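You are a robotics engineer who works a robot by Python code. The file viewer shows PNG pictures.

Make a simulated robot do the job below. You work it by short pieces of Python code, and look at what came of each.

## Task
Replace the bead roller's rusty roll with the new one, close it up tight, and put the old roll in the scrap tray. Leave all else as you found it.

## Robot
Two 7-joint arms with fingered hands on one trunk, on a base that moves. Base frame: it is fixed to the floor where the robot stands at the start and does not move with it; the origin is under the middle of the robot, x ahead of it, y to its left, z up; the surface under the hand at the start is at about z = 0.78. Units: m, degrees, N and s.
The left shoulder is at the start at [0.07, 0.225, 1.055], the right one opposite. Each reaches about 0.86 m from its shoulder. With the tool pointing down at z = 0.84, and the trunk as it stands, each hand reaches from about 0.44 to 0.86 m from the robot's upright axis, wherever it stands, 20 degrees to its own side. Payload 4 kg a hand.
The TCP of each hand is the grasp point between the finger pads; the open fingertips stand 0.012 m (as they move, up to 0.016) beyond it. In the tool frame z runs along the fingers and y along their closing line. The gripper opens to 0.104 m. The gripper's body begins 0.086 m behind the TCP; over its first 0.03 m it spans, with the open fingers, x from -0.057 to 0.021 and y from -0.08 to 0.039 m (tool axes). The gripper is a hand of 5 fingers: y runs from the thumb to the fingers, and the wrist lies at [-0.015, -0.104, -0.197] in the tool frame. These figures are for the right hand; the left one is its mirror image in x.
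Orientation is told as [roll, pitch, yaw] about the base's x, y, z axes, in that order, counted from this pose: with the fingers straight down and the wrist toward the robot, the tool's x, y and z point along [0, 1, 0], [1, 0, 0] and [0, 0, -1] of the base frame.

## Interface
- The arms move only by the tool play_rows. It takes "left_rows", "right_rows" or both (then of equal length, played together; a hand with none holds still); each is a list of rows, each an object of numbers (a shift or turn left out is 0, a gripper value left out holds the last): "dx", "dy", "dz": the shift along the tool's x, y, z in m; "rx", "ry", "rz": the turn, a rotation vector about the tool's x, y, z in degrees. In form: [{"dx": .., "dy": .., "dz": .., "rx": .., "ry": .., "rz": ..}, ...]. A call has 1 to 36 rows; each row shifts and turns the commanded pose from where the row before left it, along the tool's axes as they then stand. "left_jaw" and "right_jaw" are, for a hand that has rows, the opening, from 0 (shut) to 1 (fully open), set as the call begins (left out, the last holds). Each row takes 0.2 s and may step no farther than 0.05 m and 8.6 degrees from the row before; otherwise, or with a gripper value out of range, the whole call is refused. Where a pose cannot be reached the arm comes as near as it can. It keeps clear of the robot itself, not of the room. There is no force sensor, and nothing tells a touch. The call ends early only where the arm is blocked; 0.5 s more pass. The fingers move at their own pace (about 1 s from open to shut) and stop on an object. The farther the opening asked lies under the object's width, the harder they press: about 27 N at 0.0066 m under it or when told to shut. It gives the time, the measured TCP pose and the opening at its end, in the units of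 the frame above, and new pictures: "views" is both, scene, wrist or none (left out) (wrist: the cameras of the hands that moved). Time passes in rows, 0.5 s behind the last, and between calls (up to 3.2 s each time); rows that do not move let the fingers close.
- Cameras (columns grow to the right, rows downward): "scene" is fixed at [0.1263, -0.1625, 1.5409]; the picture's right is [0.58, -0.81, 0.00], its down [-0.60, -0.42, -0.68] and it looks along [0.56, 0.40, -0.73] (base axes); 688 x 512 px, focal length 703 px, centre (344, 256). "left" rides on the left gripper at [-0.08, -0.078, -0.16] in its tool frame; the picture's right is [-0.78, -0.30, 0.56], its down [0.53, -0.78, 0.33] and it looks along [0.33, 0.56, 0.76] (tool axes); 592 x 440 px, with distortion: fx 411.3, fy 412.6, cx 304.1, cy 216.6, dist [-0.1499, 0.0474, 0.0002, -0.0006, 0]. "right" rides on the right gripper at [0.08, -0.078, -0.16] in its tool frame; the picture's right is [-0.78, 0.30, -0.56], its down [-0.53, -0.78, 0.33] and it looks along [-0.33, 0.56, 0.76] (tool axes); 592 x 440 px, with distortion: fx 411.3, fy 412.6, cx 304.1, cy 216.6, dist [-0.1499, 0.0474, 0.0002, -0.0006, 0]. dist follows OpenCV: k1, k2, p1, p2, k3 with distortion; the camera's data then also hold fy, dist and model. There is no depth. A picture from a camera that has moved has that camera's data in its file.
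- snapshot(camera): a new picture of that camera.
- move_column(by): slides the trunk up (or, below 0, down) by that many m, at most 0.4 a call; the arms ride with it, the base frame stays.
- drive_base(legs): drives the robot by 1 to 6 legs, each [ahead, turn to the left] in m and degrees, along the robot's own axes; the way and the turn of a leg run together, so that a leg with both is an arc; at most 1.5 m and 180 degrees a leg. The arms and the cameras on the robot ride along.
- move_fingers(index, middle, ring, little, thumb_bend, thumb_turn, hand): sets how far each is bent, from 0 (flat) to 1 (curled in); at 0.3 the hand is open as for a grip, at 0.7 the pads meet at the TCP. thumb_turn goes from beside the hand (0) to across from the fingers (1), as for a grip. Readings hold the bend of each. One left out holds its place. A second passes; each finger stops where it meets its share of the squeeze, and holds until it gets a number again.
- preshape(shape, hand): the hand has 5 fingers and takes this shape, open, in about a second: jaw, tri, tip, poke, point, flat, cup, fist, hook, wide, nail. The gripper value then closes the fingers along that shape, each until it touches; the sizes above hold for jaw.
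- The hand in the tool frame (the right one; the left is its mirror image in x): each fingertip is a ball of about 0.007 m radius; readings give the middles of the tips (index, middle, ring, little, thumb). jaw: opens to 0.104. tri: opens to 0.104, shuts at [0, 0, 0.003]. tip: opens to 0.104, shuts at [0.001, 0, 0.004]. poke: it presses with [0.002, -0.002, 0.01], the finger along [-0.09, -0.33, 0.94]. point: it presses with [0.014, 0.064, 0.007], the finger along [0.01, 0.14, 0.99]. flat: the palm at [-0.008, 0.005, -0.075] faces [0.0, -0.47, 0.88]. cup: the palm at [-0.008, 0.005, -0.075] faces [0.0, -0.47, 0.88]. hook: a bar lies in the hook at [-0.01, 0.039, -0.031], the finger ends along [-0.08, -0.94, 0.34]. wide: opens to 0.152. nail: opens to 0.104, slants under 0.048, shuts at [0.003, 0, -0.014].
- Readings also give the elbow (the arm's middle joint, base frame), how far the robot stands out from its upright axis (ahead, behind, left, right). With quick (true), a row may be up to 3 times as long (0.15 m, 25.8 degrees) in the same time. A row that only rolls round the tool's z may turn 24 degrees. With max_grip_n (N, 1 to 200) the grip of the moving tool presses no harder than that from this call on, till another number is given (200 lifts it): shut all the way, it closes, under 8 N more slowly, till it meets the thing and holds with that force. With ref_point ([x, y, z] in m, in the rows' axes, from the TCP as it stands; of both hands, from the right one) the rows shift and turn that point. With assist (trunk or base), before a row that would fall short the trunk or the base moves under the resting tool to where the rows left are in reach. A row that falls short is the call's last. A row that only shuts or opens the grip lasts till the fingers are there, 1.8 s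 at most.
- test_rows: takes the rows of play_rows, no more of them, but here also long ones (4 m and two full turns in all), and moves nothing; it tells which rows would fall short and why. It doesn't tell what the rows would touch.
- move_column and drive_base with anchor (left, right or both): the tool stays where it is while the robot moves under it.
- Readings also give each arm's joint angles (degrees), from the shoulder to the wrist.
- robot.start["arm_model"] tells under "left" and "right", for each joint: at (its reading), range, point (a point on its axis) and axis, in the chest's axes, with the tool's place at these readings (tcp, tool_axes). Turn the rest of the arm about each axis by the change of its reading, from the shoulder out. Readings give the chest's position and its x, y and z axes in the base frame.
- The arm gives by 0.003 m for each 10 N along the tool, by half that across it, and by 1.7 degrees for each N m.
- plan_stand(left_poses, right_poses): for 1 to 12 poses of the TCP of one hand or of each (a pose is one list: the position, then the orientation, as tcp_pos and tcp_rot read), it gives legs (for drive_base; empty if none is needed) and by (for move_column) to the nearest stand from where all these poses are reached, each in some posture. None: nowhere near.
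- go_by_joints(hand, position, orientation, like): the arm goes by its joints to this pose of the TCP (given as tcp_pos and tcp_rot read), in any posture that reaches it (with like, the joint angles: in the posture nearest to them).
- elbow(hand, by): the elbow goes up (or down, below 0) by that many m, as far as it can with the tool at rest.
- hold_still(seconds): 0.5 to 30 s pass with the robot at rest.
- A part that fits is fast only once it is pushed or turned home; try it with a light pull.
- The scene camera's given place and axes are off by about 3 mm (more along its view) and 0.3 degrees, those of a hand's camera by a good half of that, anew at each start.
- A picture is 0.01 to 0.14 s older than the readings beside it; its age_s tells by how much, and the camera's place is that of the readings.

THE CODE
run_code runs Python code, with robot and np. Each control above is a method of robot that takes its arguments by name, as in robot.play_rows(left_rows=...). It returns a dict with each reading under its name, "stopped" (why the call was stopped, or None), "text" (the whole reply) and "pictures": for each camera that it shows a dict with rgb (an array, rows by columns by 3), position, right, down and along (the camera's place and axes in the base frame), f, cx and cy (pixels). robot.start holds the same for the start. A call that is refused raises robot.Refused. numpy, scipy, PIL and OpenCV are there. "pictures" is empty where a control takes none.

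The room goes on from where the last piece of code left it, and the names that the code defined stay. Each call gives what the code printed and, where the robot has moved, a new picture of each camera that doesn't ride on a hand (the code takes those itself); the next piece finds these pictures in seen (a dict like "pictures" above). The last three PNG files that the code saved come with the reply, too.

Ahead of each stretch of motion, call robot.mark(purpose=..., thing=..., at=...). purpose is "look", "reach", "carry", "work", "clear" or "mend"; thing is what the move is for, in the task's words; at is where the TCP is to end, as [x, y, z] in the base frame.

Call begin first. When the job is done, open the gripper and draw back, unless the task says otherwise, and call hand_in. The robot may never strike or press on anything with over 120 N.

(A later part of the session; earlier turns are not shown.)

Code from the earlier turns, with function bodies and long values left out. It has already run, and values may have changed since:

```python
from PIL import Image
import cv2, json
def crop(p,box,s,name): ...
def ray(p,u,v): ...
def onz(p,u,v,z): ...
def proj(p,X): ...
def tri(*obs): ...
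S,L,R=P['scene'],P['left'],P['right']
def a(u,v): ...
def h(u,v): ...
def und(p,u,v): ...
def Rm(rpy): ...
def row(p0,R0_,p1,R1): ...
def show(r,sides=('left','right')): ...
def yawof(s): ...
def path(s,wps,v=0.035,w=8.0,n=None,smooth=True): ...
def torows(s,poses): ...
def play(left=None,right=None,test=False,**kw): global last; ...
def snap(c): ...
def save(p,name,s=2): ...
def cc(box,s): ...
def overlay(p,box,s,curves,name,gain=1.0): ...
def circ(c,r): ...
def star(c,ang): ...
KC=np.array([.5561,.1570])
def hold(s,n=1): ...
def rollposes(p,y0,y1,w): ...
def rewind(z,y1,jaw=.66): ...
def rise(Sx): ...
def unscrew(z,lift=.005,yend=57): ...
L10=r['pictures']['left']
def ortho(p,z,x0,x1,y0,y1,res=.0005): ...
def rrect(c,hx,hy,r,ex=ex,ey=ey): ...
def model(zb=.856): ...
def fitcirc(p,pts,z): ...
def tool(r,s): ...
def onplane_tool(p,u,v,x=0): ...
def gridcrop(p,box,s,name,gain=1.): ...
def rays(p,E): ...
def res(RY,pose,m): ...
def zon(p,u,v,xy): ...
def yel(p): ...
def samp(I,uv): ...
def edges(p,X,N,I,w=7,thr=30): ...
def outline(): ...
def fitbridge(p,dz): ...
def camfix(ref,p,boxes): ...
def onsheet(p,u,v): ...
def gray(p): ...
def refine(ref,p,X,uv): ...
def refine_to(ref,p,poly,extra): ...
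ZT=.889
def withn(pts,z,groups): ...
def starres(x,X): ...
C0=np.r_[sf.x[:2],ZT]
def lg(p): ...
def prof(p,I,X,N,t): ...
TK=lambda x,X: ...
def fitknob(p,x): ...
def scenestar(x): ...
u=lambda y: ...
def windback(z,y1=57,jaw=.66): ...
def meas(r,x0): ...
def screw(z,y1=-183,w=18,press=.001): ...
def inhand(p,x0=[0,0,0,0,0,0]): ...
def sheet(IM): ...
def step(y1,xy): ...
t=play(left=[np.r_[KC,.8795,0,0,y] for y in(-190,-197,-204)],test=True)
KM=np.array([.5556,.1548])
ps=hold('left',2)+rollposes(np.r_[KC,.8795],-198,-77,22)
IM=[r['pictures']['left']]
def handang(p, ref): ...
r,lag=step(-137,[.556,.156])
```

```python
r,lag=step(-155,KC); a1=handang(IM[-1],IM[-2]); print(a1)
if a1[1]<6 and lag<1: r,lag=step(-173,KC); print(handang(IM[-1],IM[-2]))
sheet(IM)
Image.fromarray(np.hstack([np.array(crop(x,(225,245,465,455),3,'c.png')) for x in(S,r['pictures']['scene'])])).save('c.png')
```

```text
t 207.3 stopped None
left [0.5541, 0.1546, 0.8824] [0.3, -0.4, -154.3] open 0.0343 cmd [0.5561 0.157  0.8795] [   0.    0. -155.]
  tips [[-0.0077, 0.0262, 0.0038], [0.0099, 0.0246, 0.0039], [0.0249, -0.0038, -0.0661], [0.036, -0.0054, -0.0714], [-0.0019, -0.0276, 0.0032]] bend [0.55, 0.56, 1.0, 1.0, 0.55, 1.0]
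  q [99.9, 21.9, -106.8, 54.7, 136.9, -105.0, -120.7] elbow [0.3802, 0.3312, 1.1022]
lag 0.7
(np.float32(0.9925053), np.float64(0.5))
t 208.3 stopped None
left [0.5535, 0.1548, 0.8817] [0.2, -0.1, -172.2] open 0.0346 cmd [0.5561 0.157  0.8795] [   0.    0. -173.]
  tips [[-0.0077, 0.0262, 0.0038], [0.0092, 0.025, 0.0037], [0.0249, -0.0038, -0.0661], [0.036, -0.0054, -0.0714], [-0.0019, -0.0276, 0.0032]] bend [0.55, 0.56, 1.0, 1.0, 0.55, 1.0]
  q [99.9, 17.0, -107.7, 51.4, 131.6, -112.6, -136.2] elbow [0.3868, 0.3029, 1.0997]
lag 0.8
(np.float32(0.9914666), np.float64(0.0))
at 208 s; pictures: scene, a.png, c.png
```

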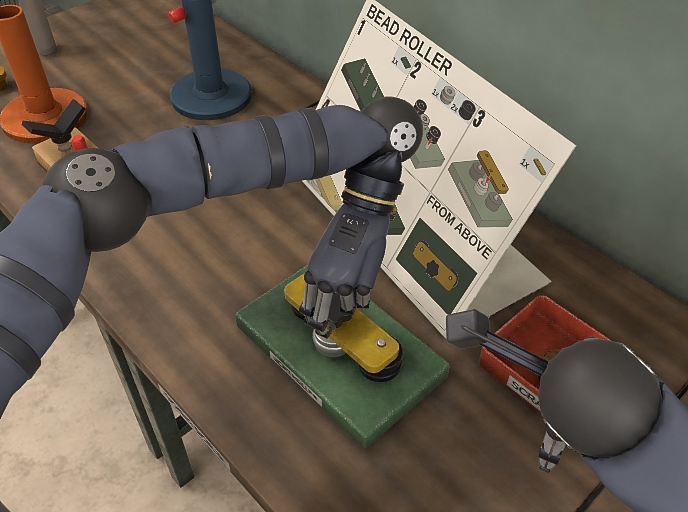

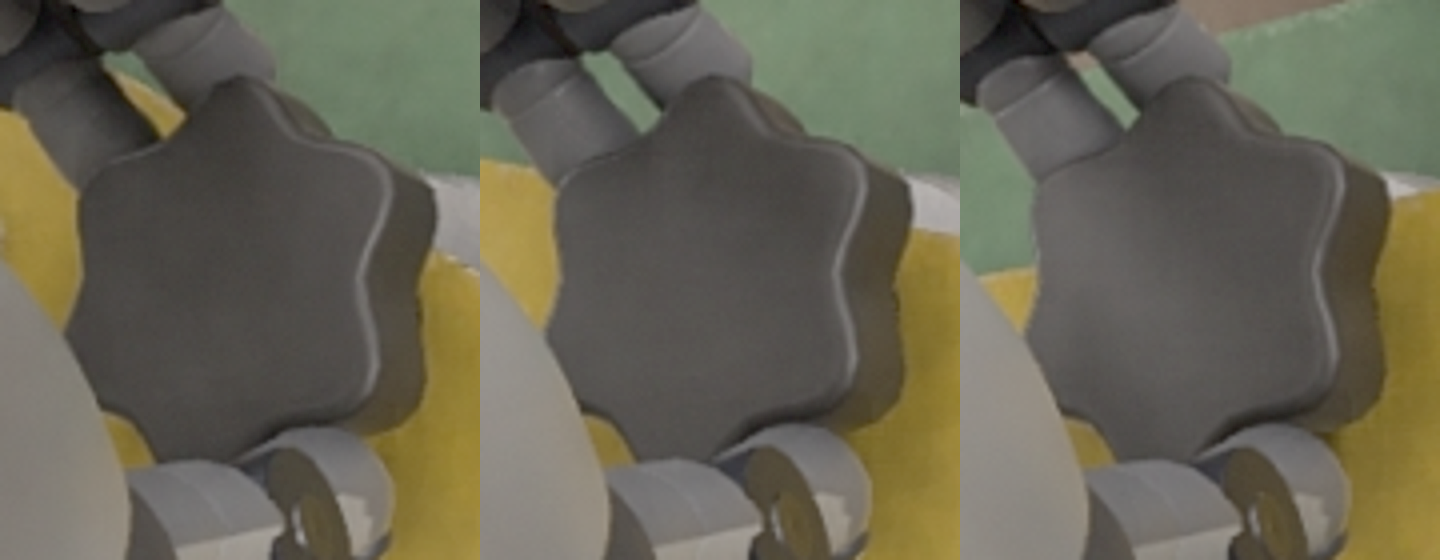

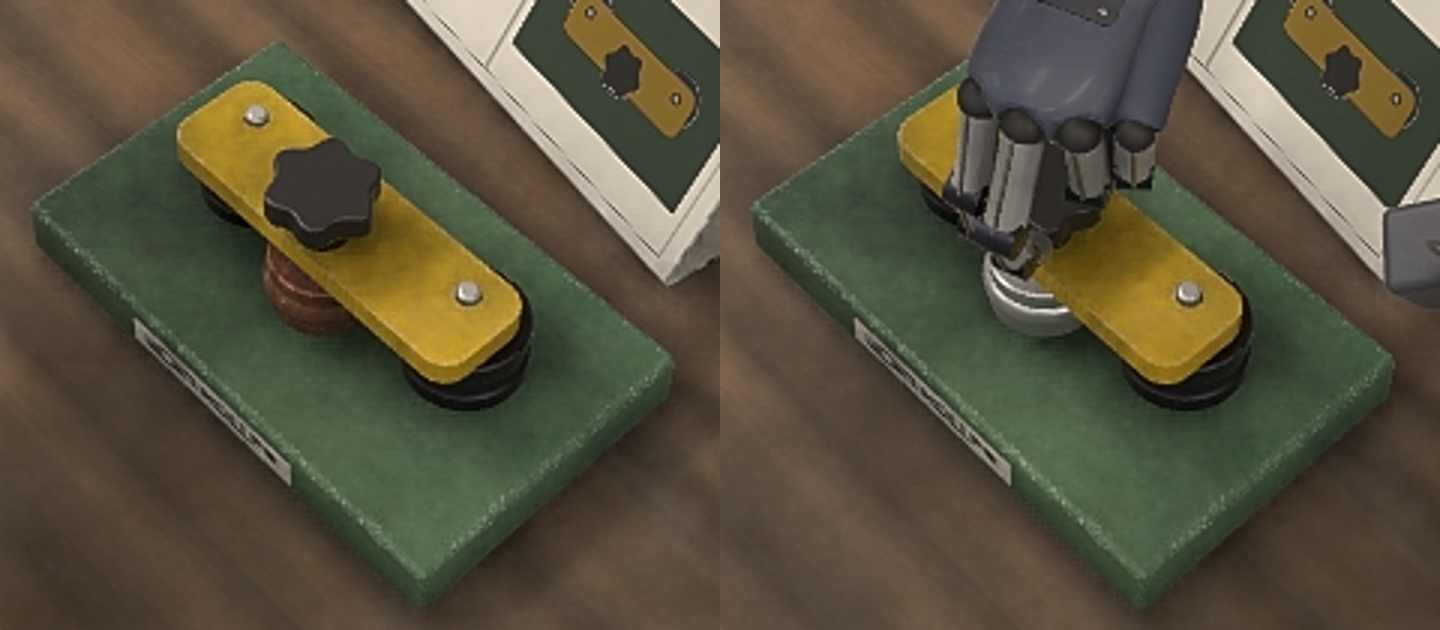

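```python
r,lag=step(-186,KC); a1=handang(IM[-1],IM[-2]); print(a1)
if a1[1]<4 and lag<1.8: r,lag=step(-199,KC); print(handang(IM[-1],IM[-2]))
sheet(IM)
Image.fromarray(np.hstack([np.array(crop(x,(225,245,465,455),3,'c.png')) for x in(S,r['pictures']['scene'])])).save('c.png')
```

```text
t 209.1 stopped None
left [0.5524, 0.1568, 0.8814] [0.3, -0.6, 175.2] open 0.0346 cmd [0.5561 0.157  0.8795] [  0.   0. 174.]
  tips [[-0.0077, 0.0262, 0.0038], [0.0086, 0.0254, 0.0027], [0.0249, -0.0038, -0.0661], [0.036, -0.0054, -0.0714], [-0.0014, -0.0274, 0.0034]] bend [0.55, 0.57, 1.0, 1.0, 0.55, 1.0]
  q [100.8, 14.3, -111.0, 50.9, 128.8, -115.4, -148.3] elbow [0.3919, 0.2889, 1.1101]
lag 1.2
(np.float32(0.9726146), np.float64(-1.0))
t 210.0 stopped None
left [0.5549, 0.1609, 0.8812] [0.1, -0.3, 162.4] open 0.0331 cmd [0.5561 0.157  0.8795] [  0.   0. 161.]
  tips [[-0.0096, 0.0212, 0.0036], [0.0104, 0.0263, 0.0039], [0.0249, -0.0038, -0.0661], [0.036, -0.0054, -0.0714], [-0.0021, -0.0277, 0.0032]] bend [0.59, 0.56, 1.0, 1.0, 0.55, 1.0]
  q [103.7, 11.9, -116.6, 52.4, 127.1, -115.8, -160.7] elbow [0.3907, 0.2734, 1.1227]
lag 1.4
(np.float32(0.9506426), np.float64(1.0))
at 210 s; pictures: scene, a.png, c.png
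```

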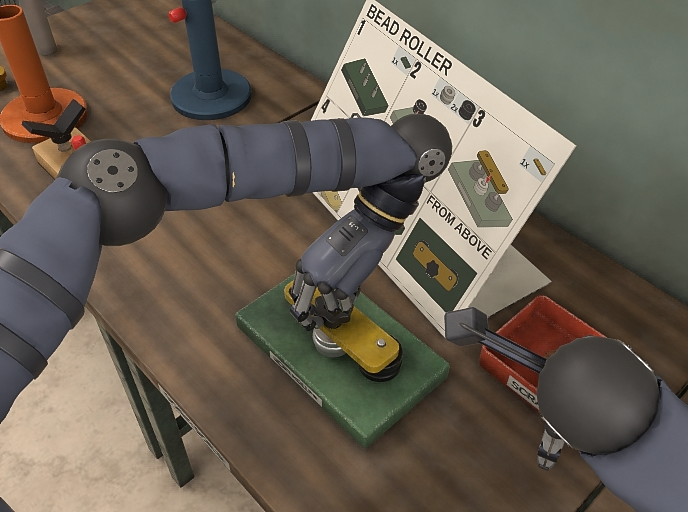

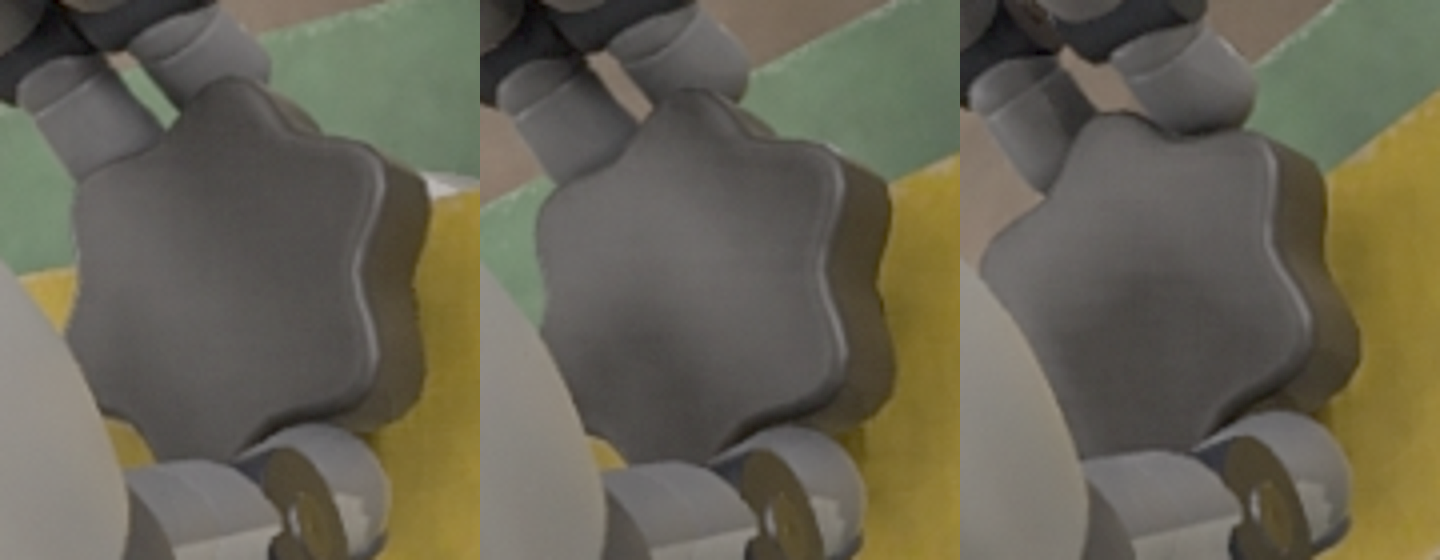

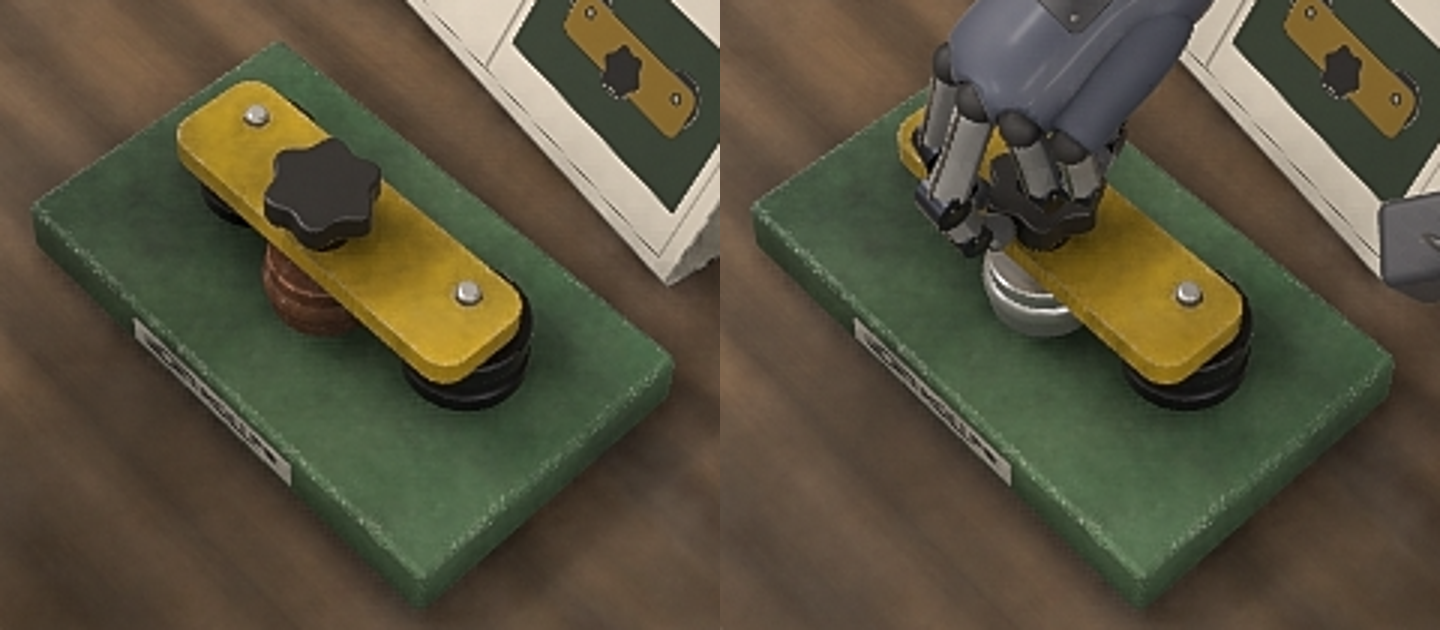

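```python
robot.mark(purpose='clear',thing='knob of the bead roller',at=[.47,.38,.98])
r=play(left=hold('left',2),left_jaw=.8)
ps=path('left',[([*KC,.94],-192),([.47,.38,.98],-60)],v=.03,w=7.5)
play(left=ps,test=True)
r=play(left=ps,left_jaw=1.,views='both'); Sz=r['pictures']['scene']; Lz=r['pictures']['left']
Image.fromarray(np.hstack([np.array(crop(x,(265,255,425,400),4,'a.png')) for x in(S,Sz)])).save('a.png')
save(Lz,'b.png'); Rz=snap('right'); save(Rz,'c.png')
```

```text
t 211.8 stopped None
left [0.5549, 0.1565, 0.8831] [0.1, 0.0, 161.1] open 0.0841 cmd [0.5561 0.157  0.8795] [  0.   0. 161.]
  tips [[-0.0084, 0.0489, 0.0038], [0.0089, 0.0473, 0.0042], [0.0254, -0.0072, -0.0557], [0.0374, -0.008, -0.0618], [-0.0001, -0.0498, 0.0028]] bend [0.38, 0.38, 0.95, 0.96, 0.38, 0.98]
  q [103.9, 11.7, -116.5, 53.0, 126.7, -115.5, -161.5] elbow [0.3892, 0.2743, 1.1241]
22 every row is in reach
left fingertips at the last pose, as now bent (base frame): [[0.486, 0.333, 0.978], [0.501, 0.343, 0.978], [0.487, 0.399, 1.037], [0.497, 0.405, 1.044], [0.444, 0.423, 0.979]]
t 216.6 stopped None
left [0.4701, 0.379, 0.9827] [-0.1, -0.2, -59.9] open 0.0986 cmd [0.47 0.38 0.98] [  0.   0. -60.]
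  tips [[-0.0095, 0.0587, 0.0026], [0.0098, 0.059, 0.0037], [0.0254, -0.0072, -0.0557], [0.0364, -0.0072, -0.0624], [-0.0006, -0.0595, 0.002]] bend [0.3, 0.3, 0.95, 0.96, 0.34, 0.97]
  q [132.2, 78.7, -116.9, 96.3, 124.5, -76.1, -43.1] elbow [0.1347, 0.5432, 1.1034]
at 217 s; pictures: scene, a.png, b.png, c.png
```

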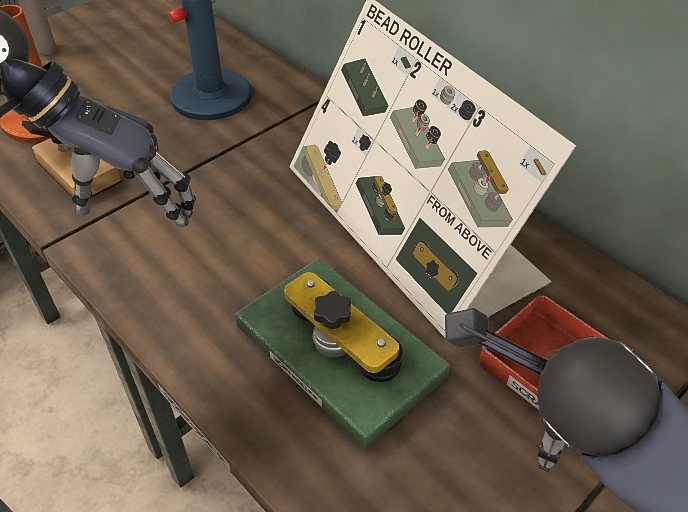

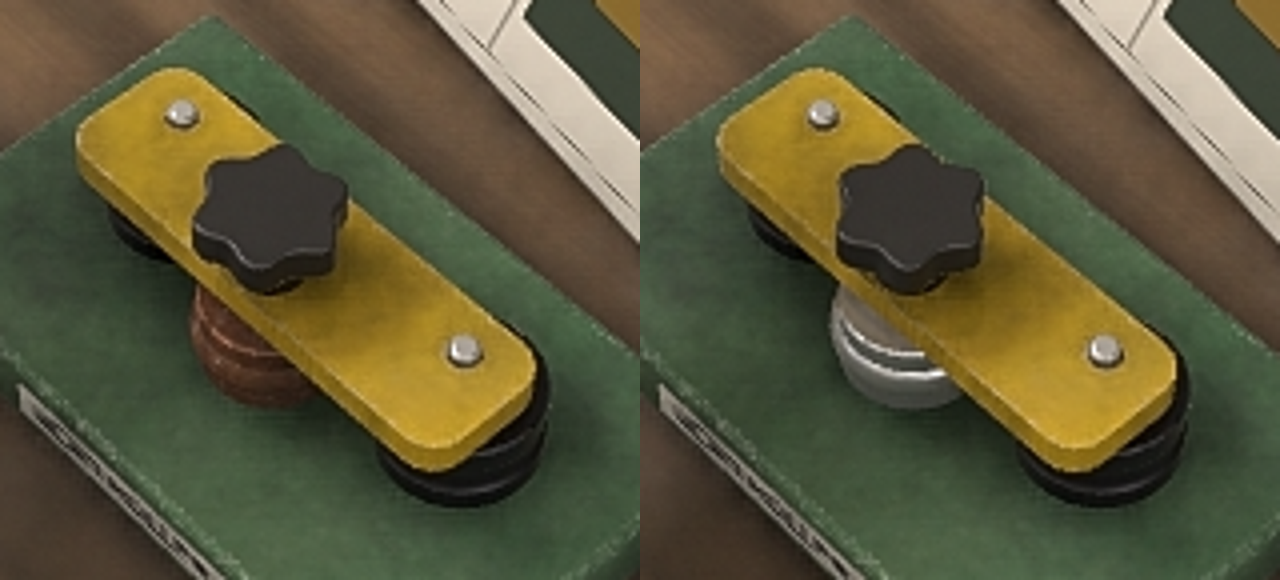

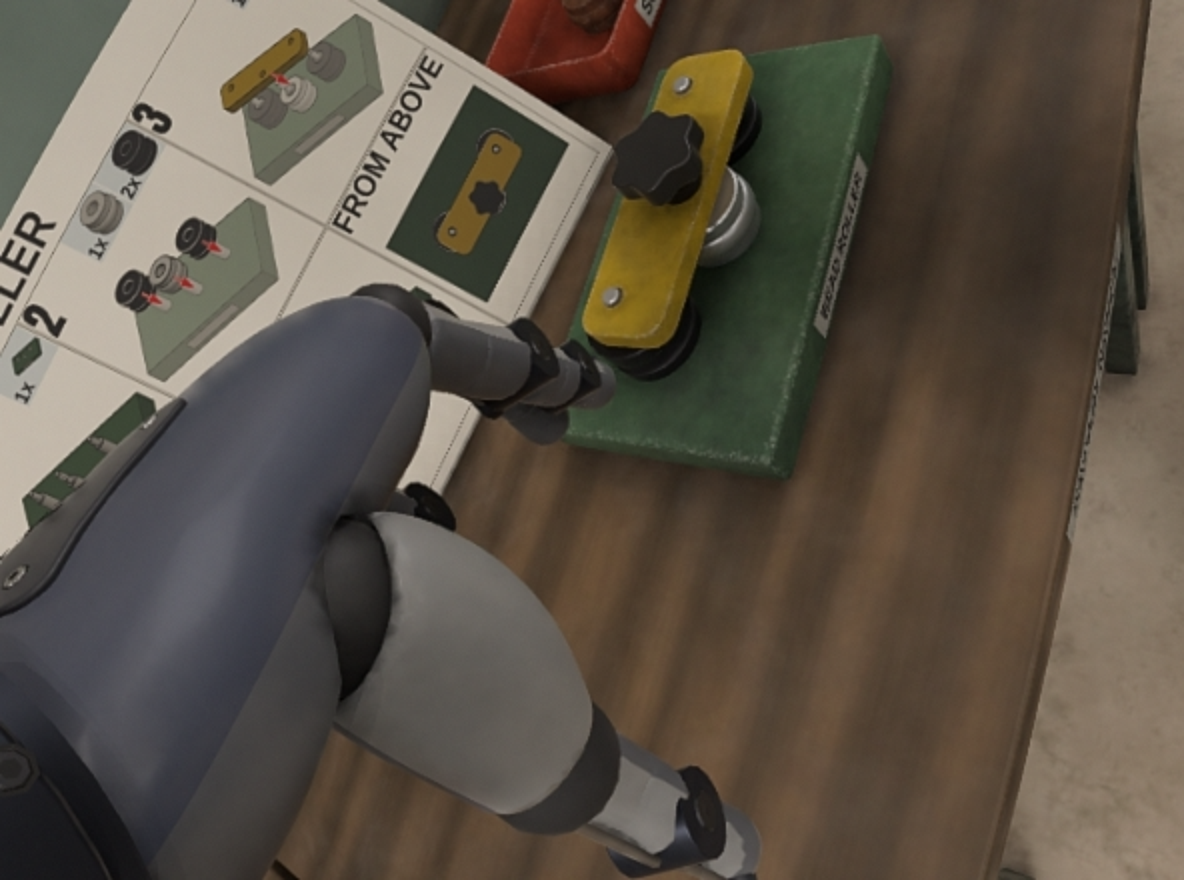

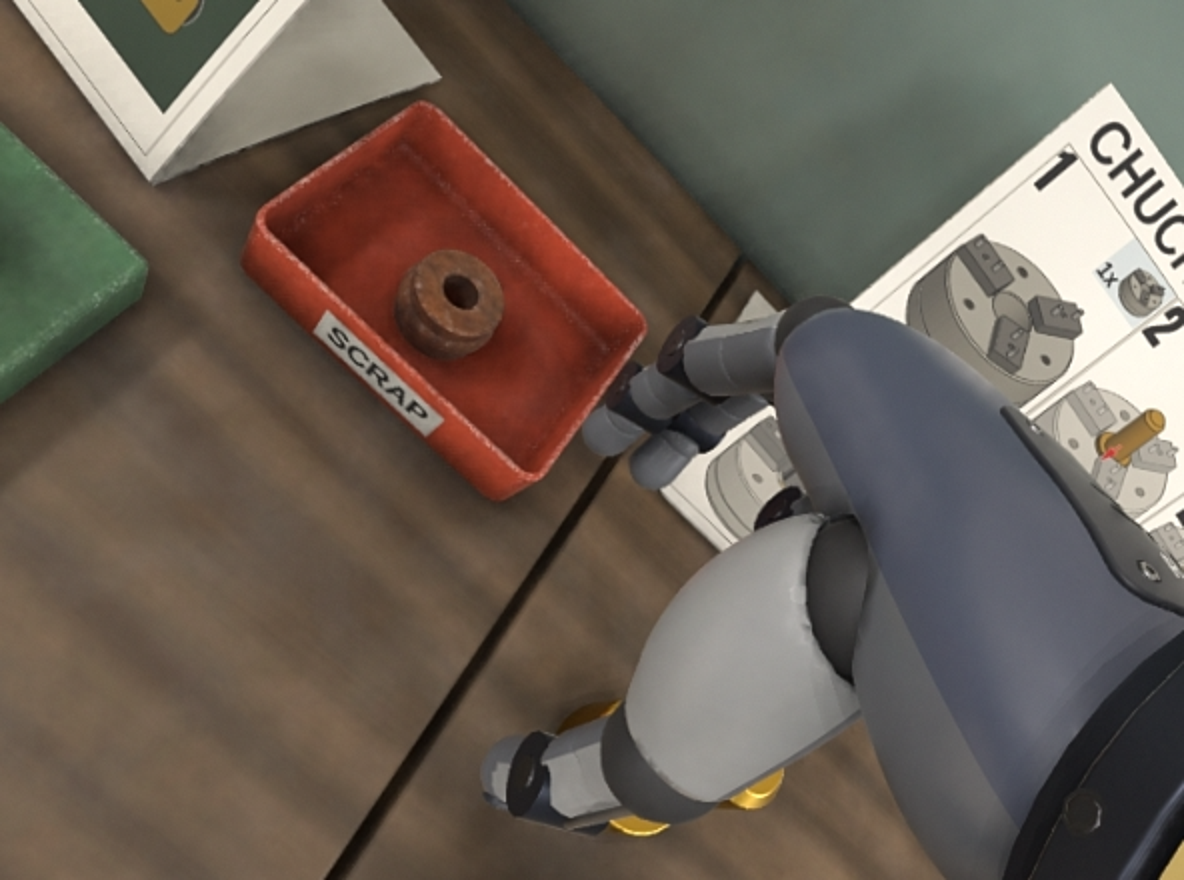

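Request:
hand_in()

```text
Handed in.
```

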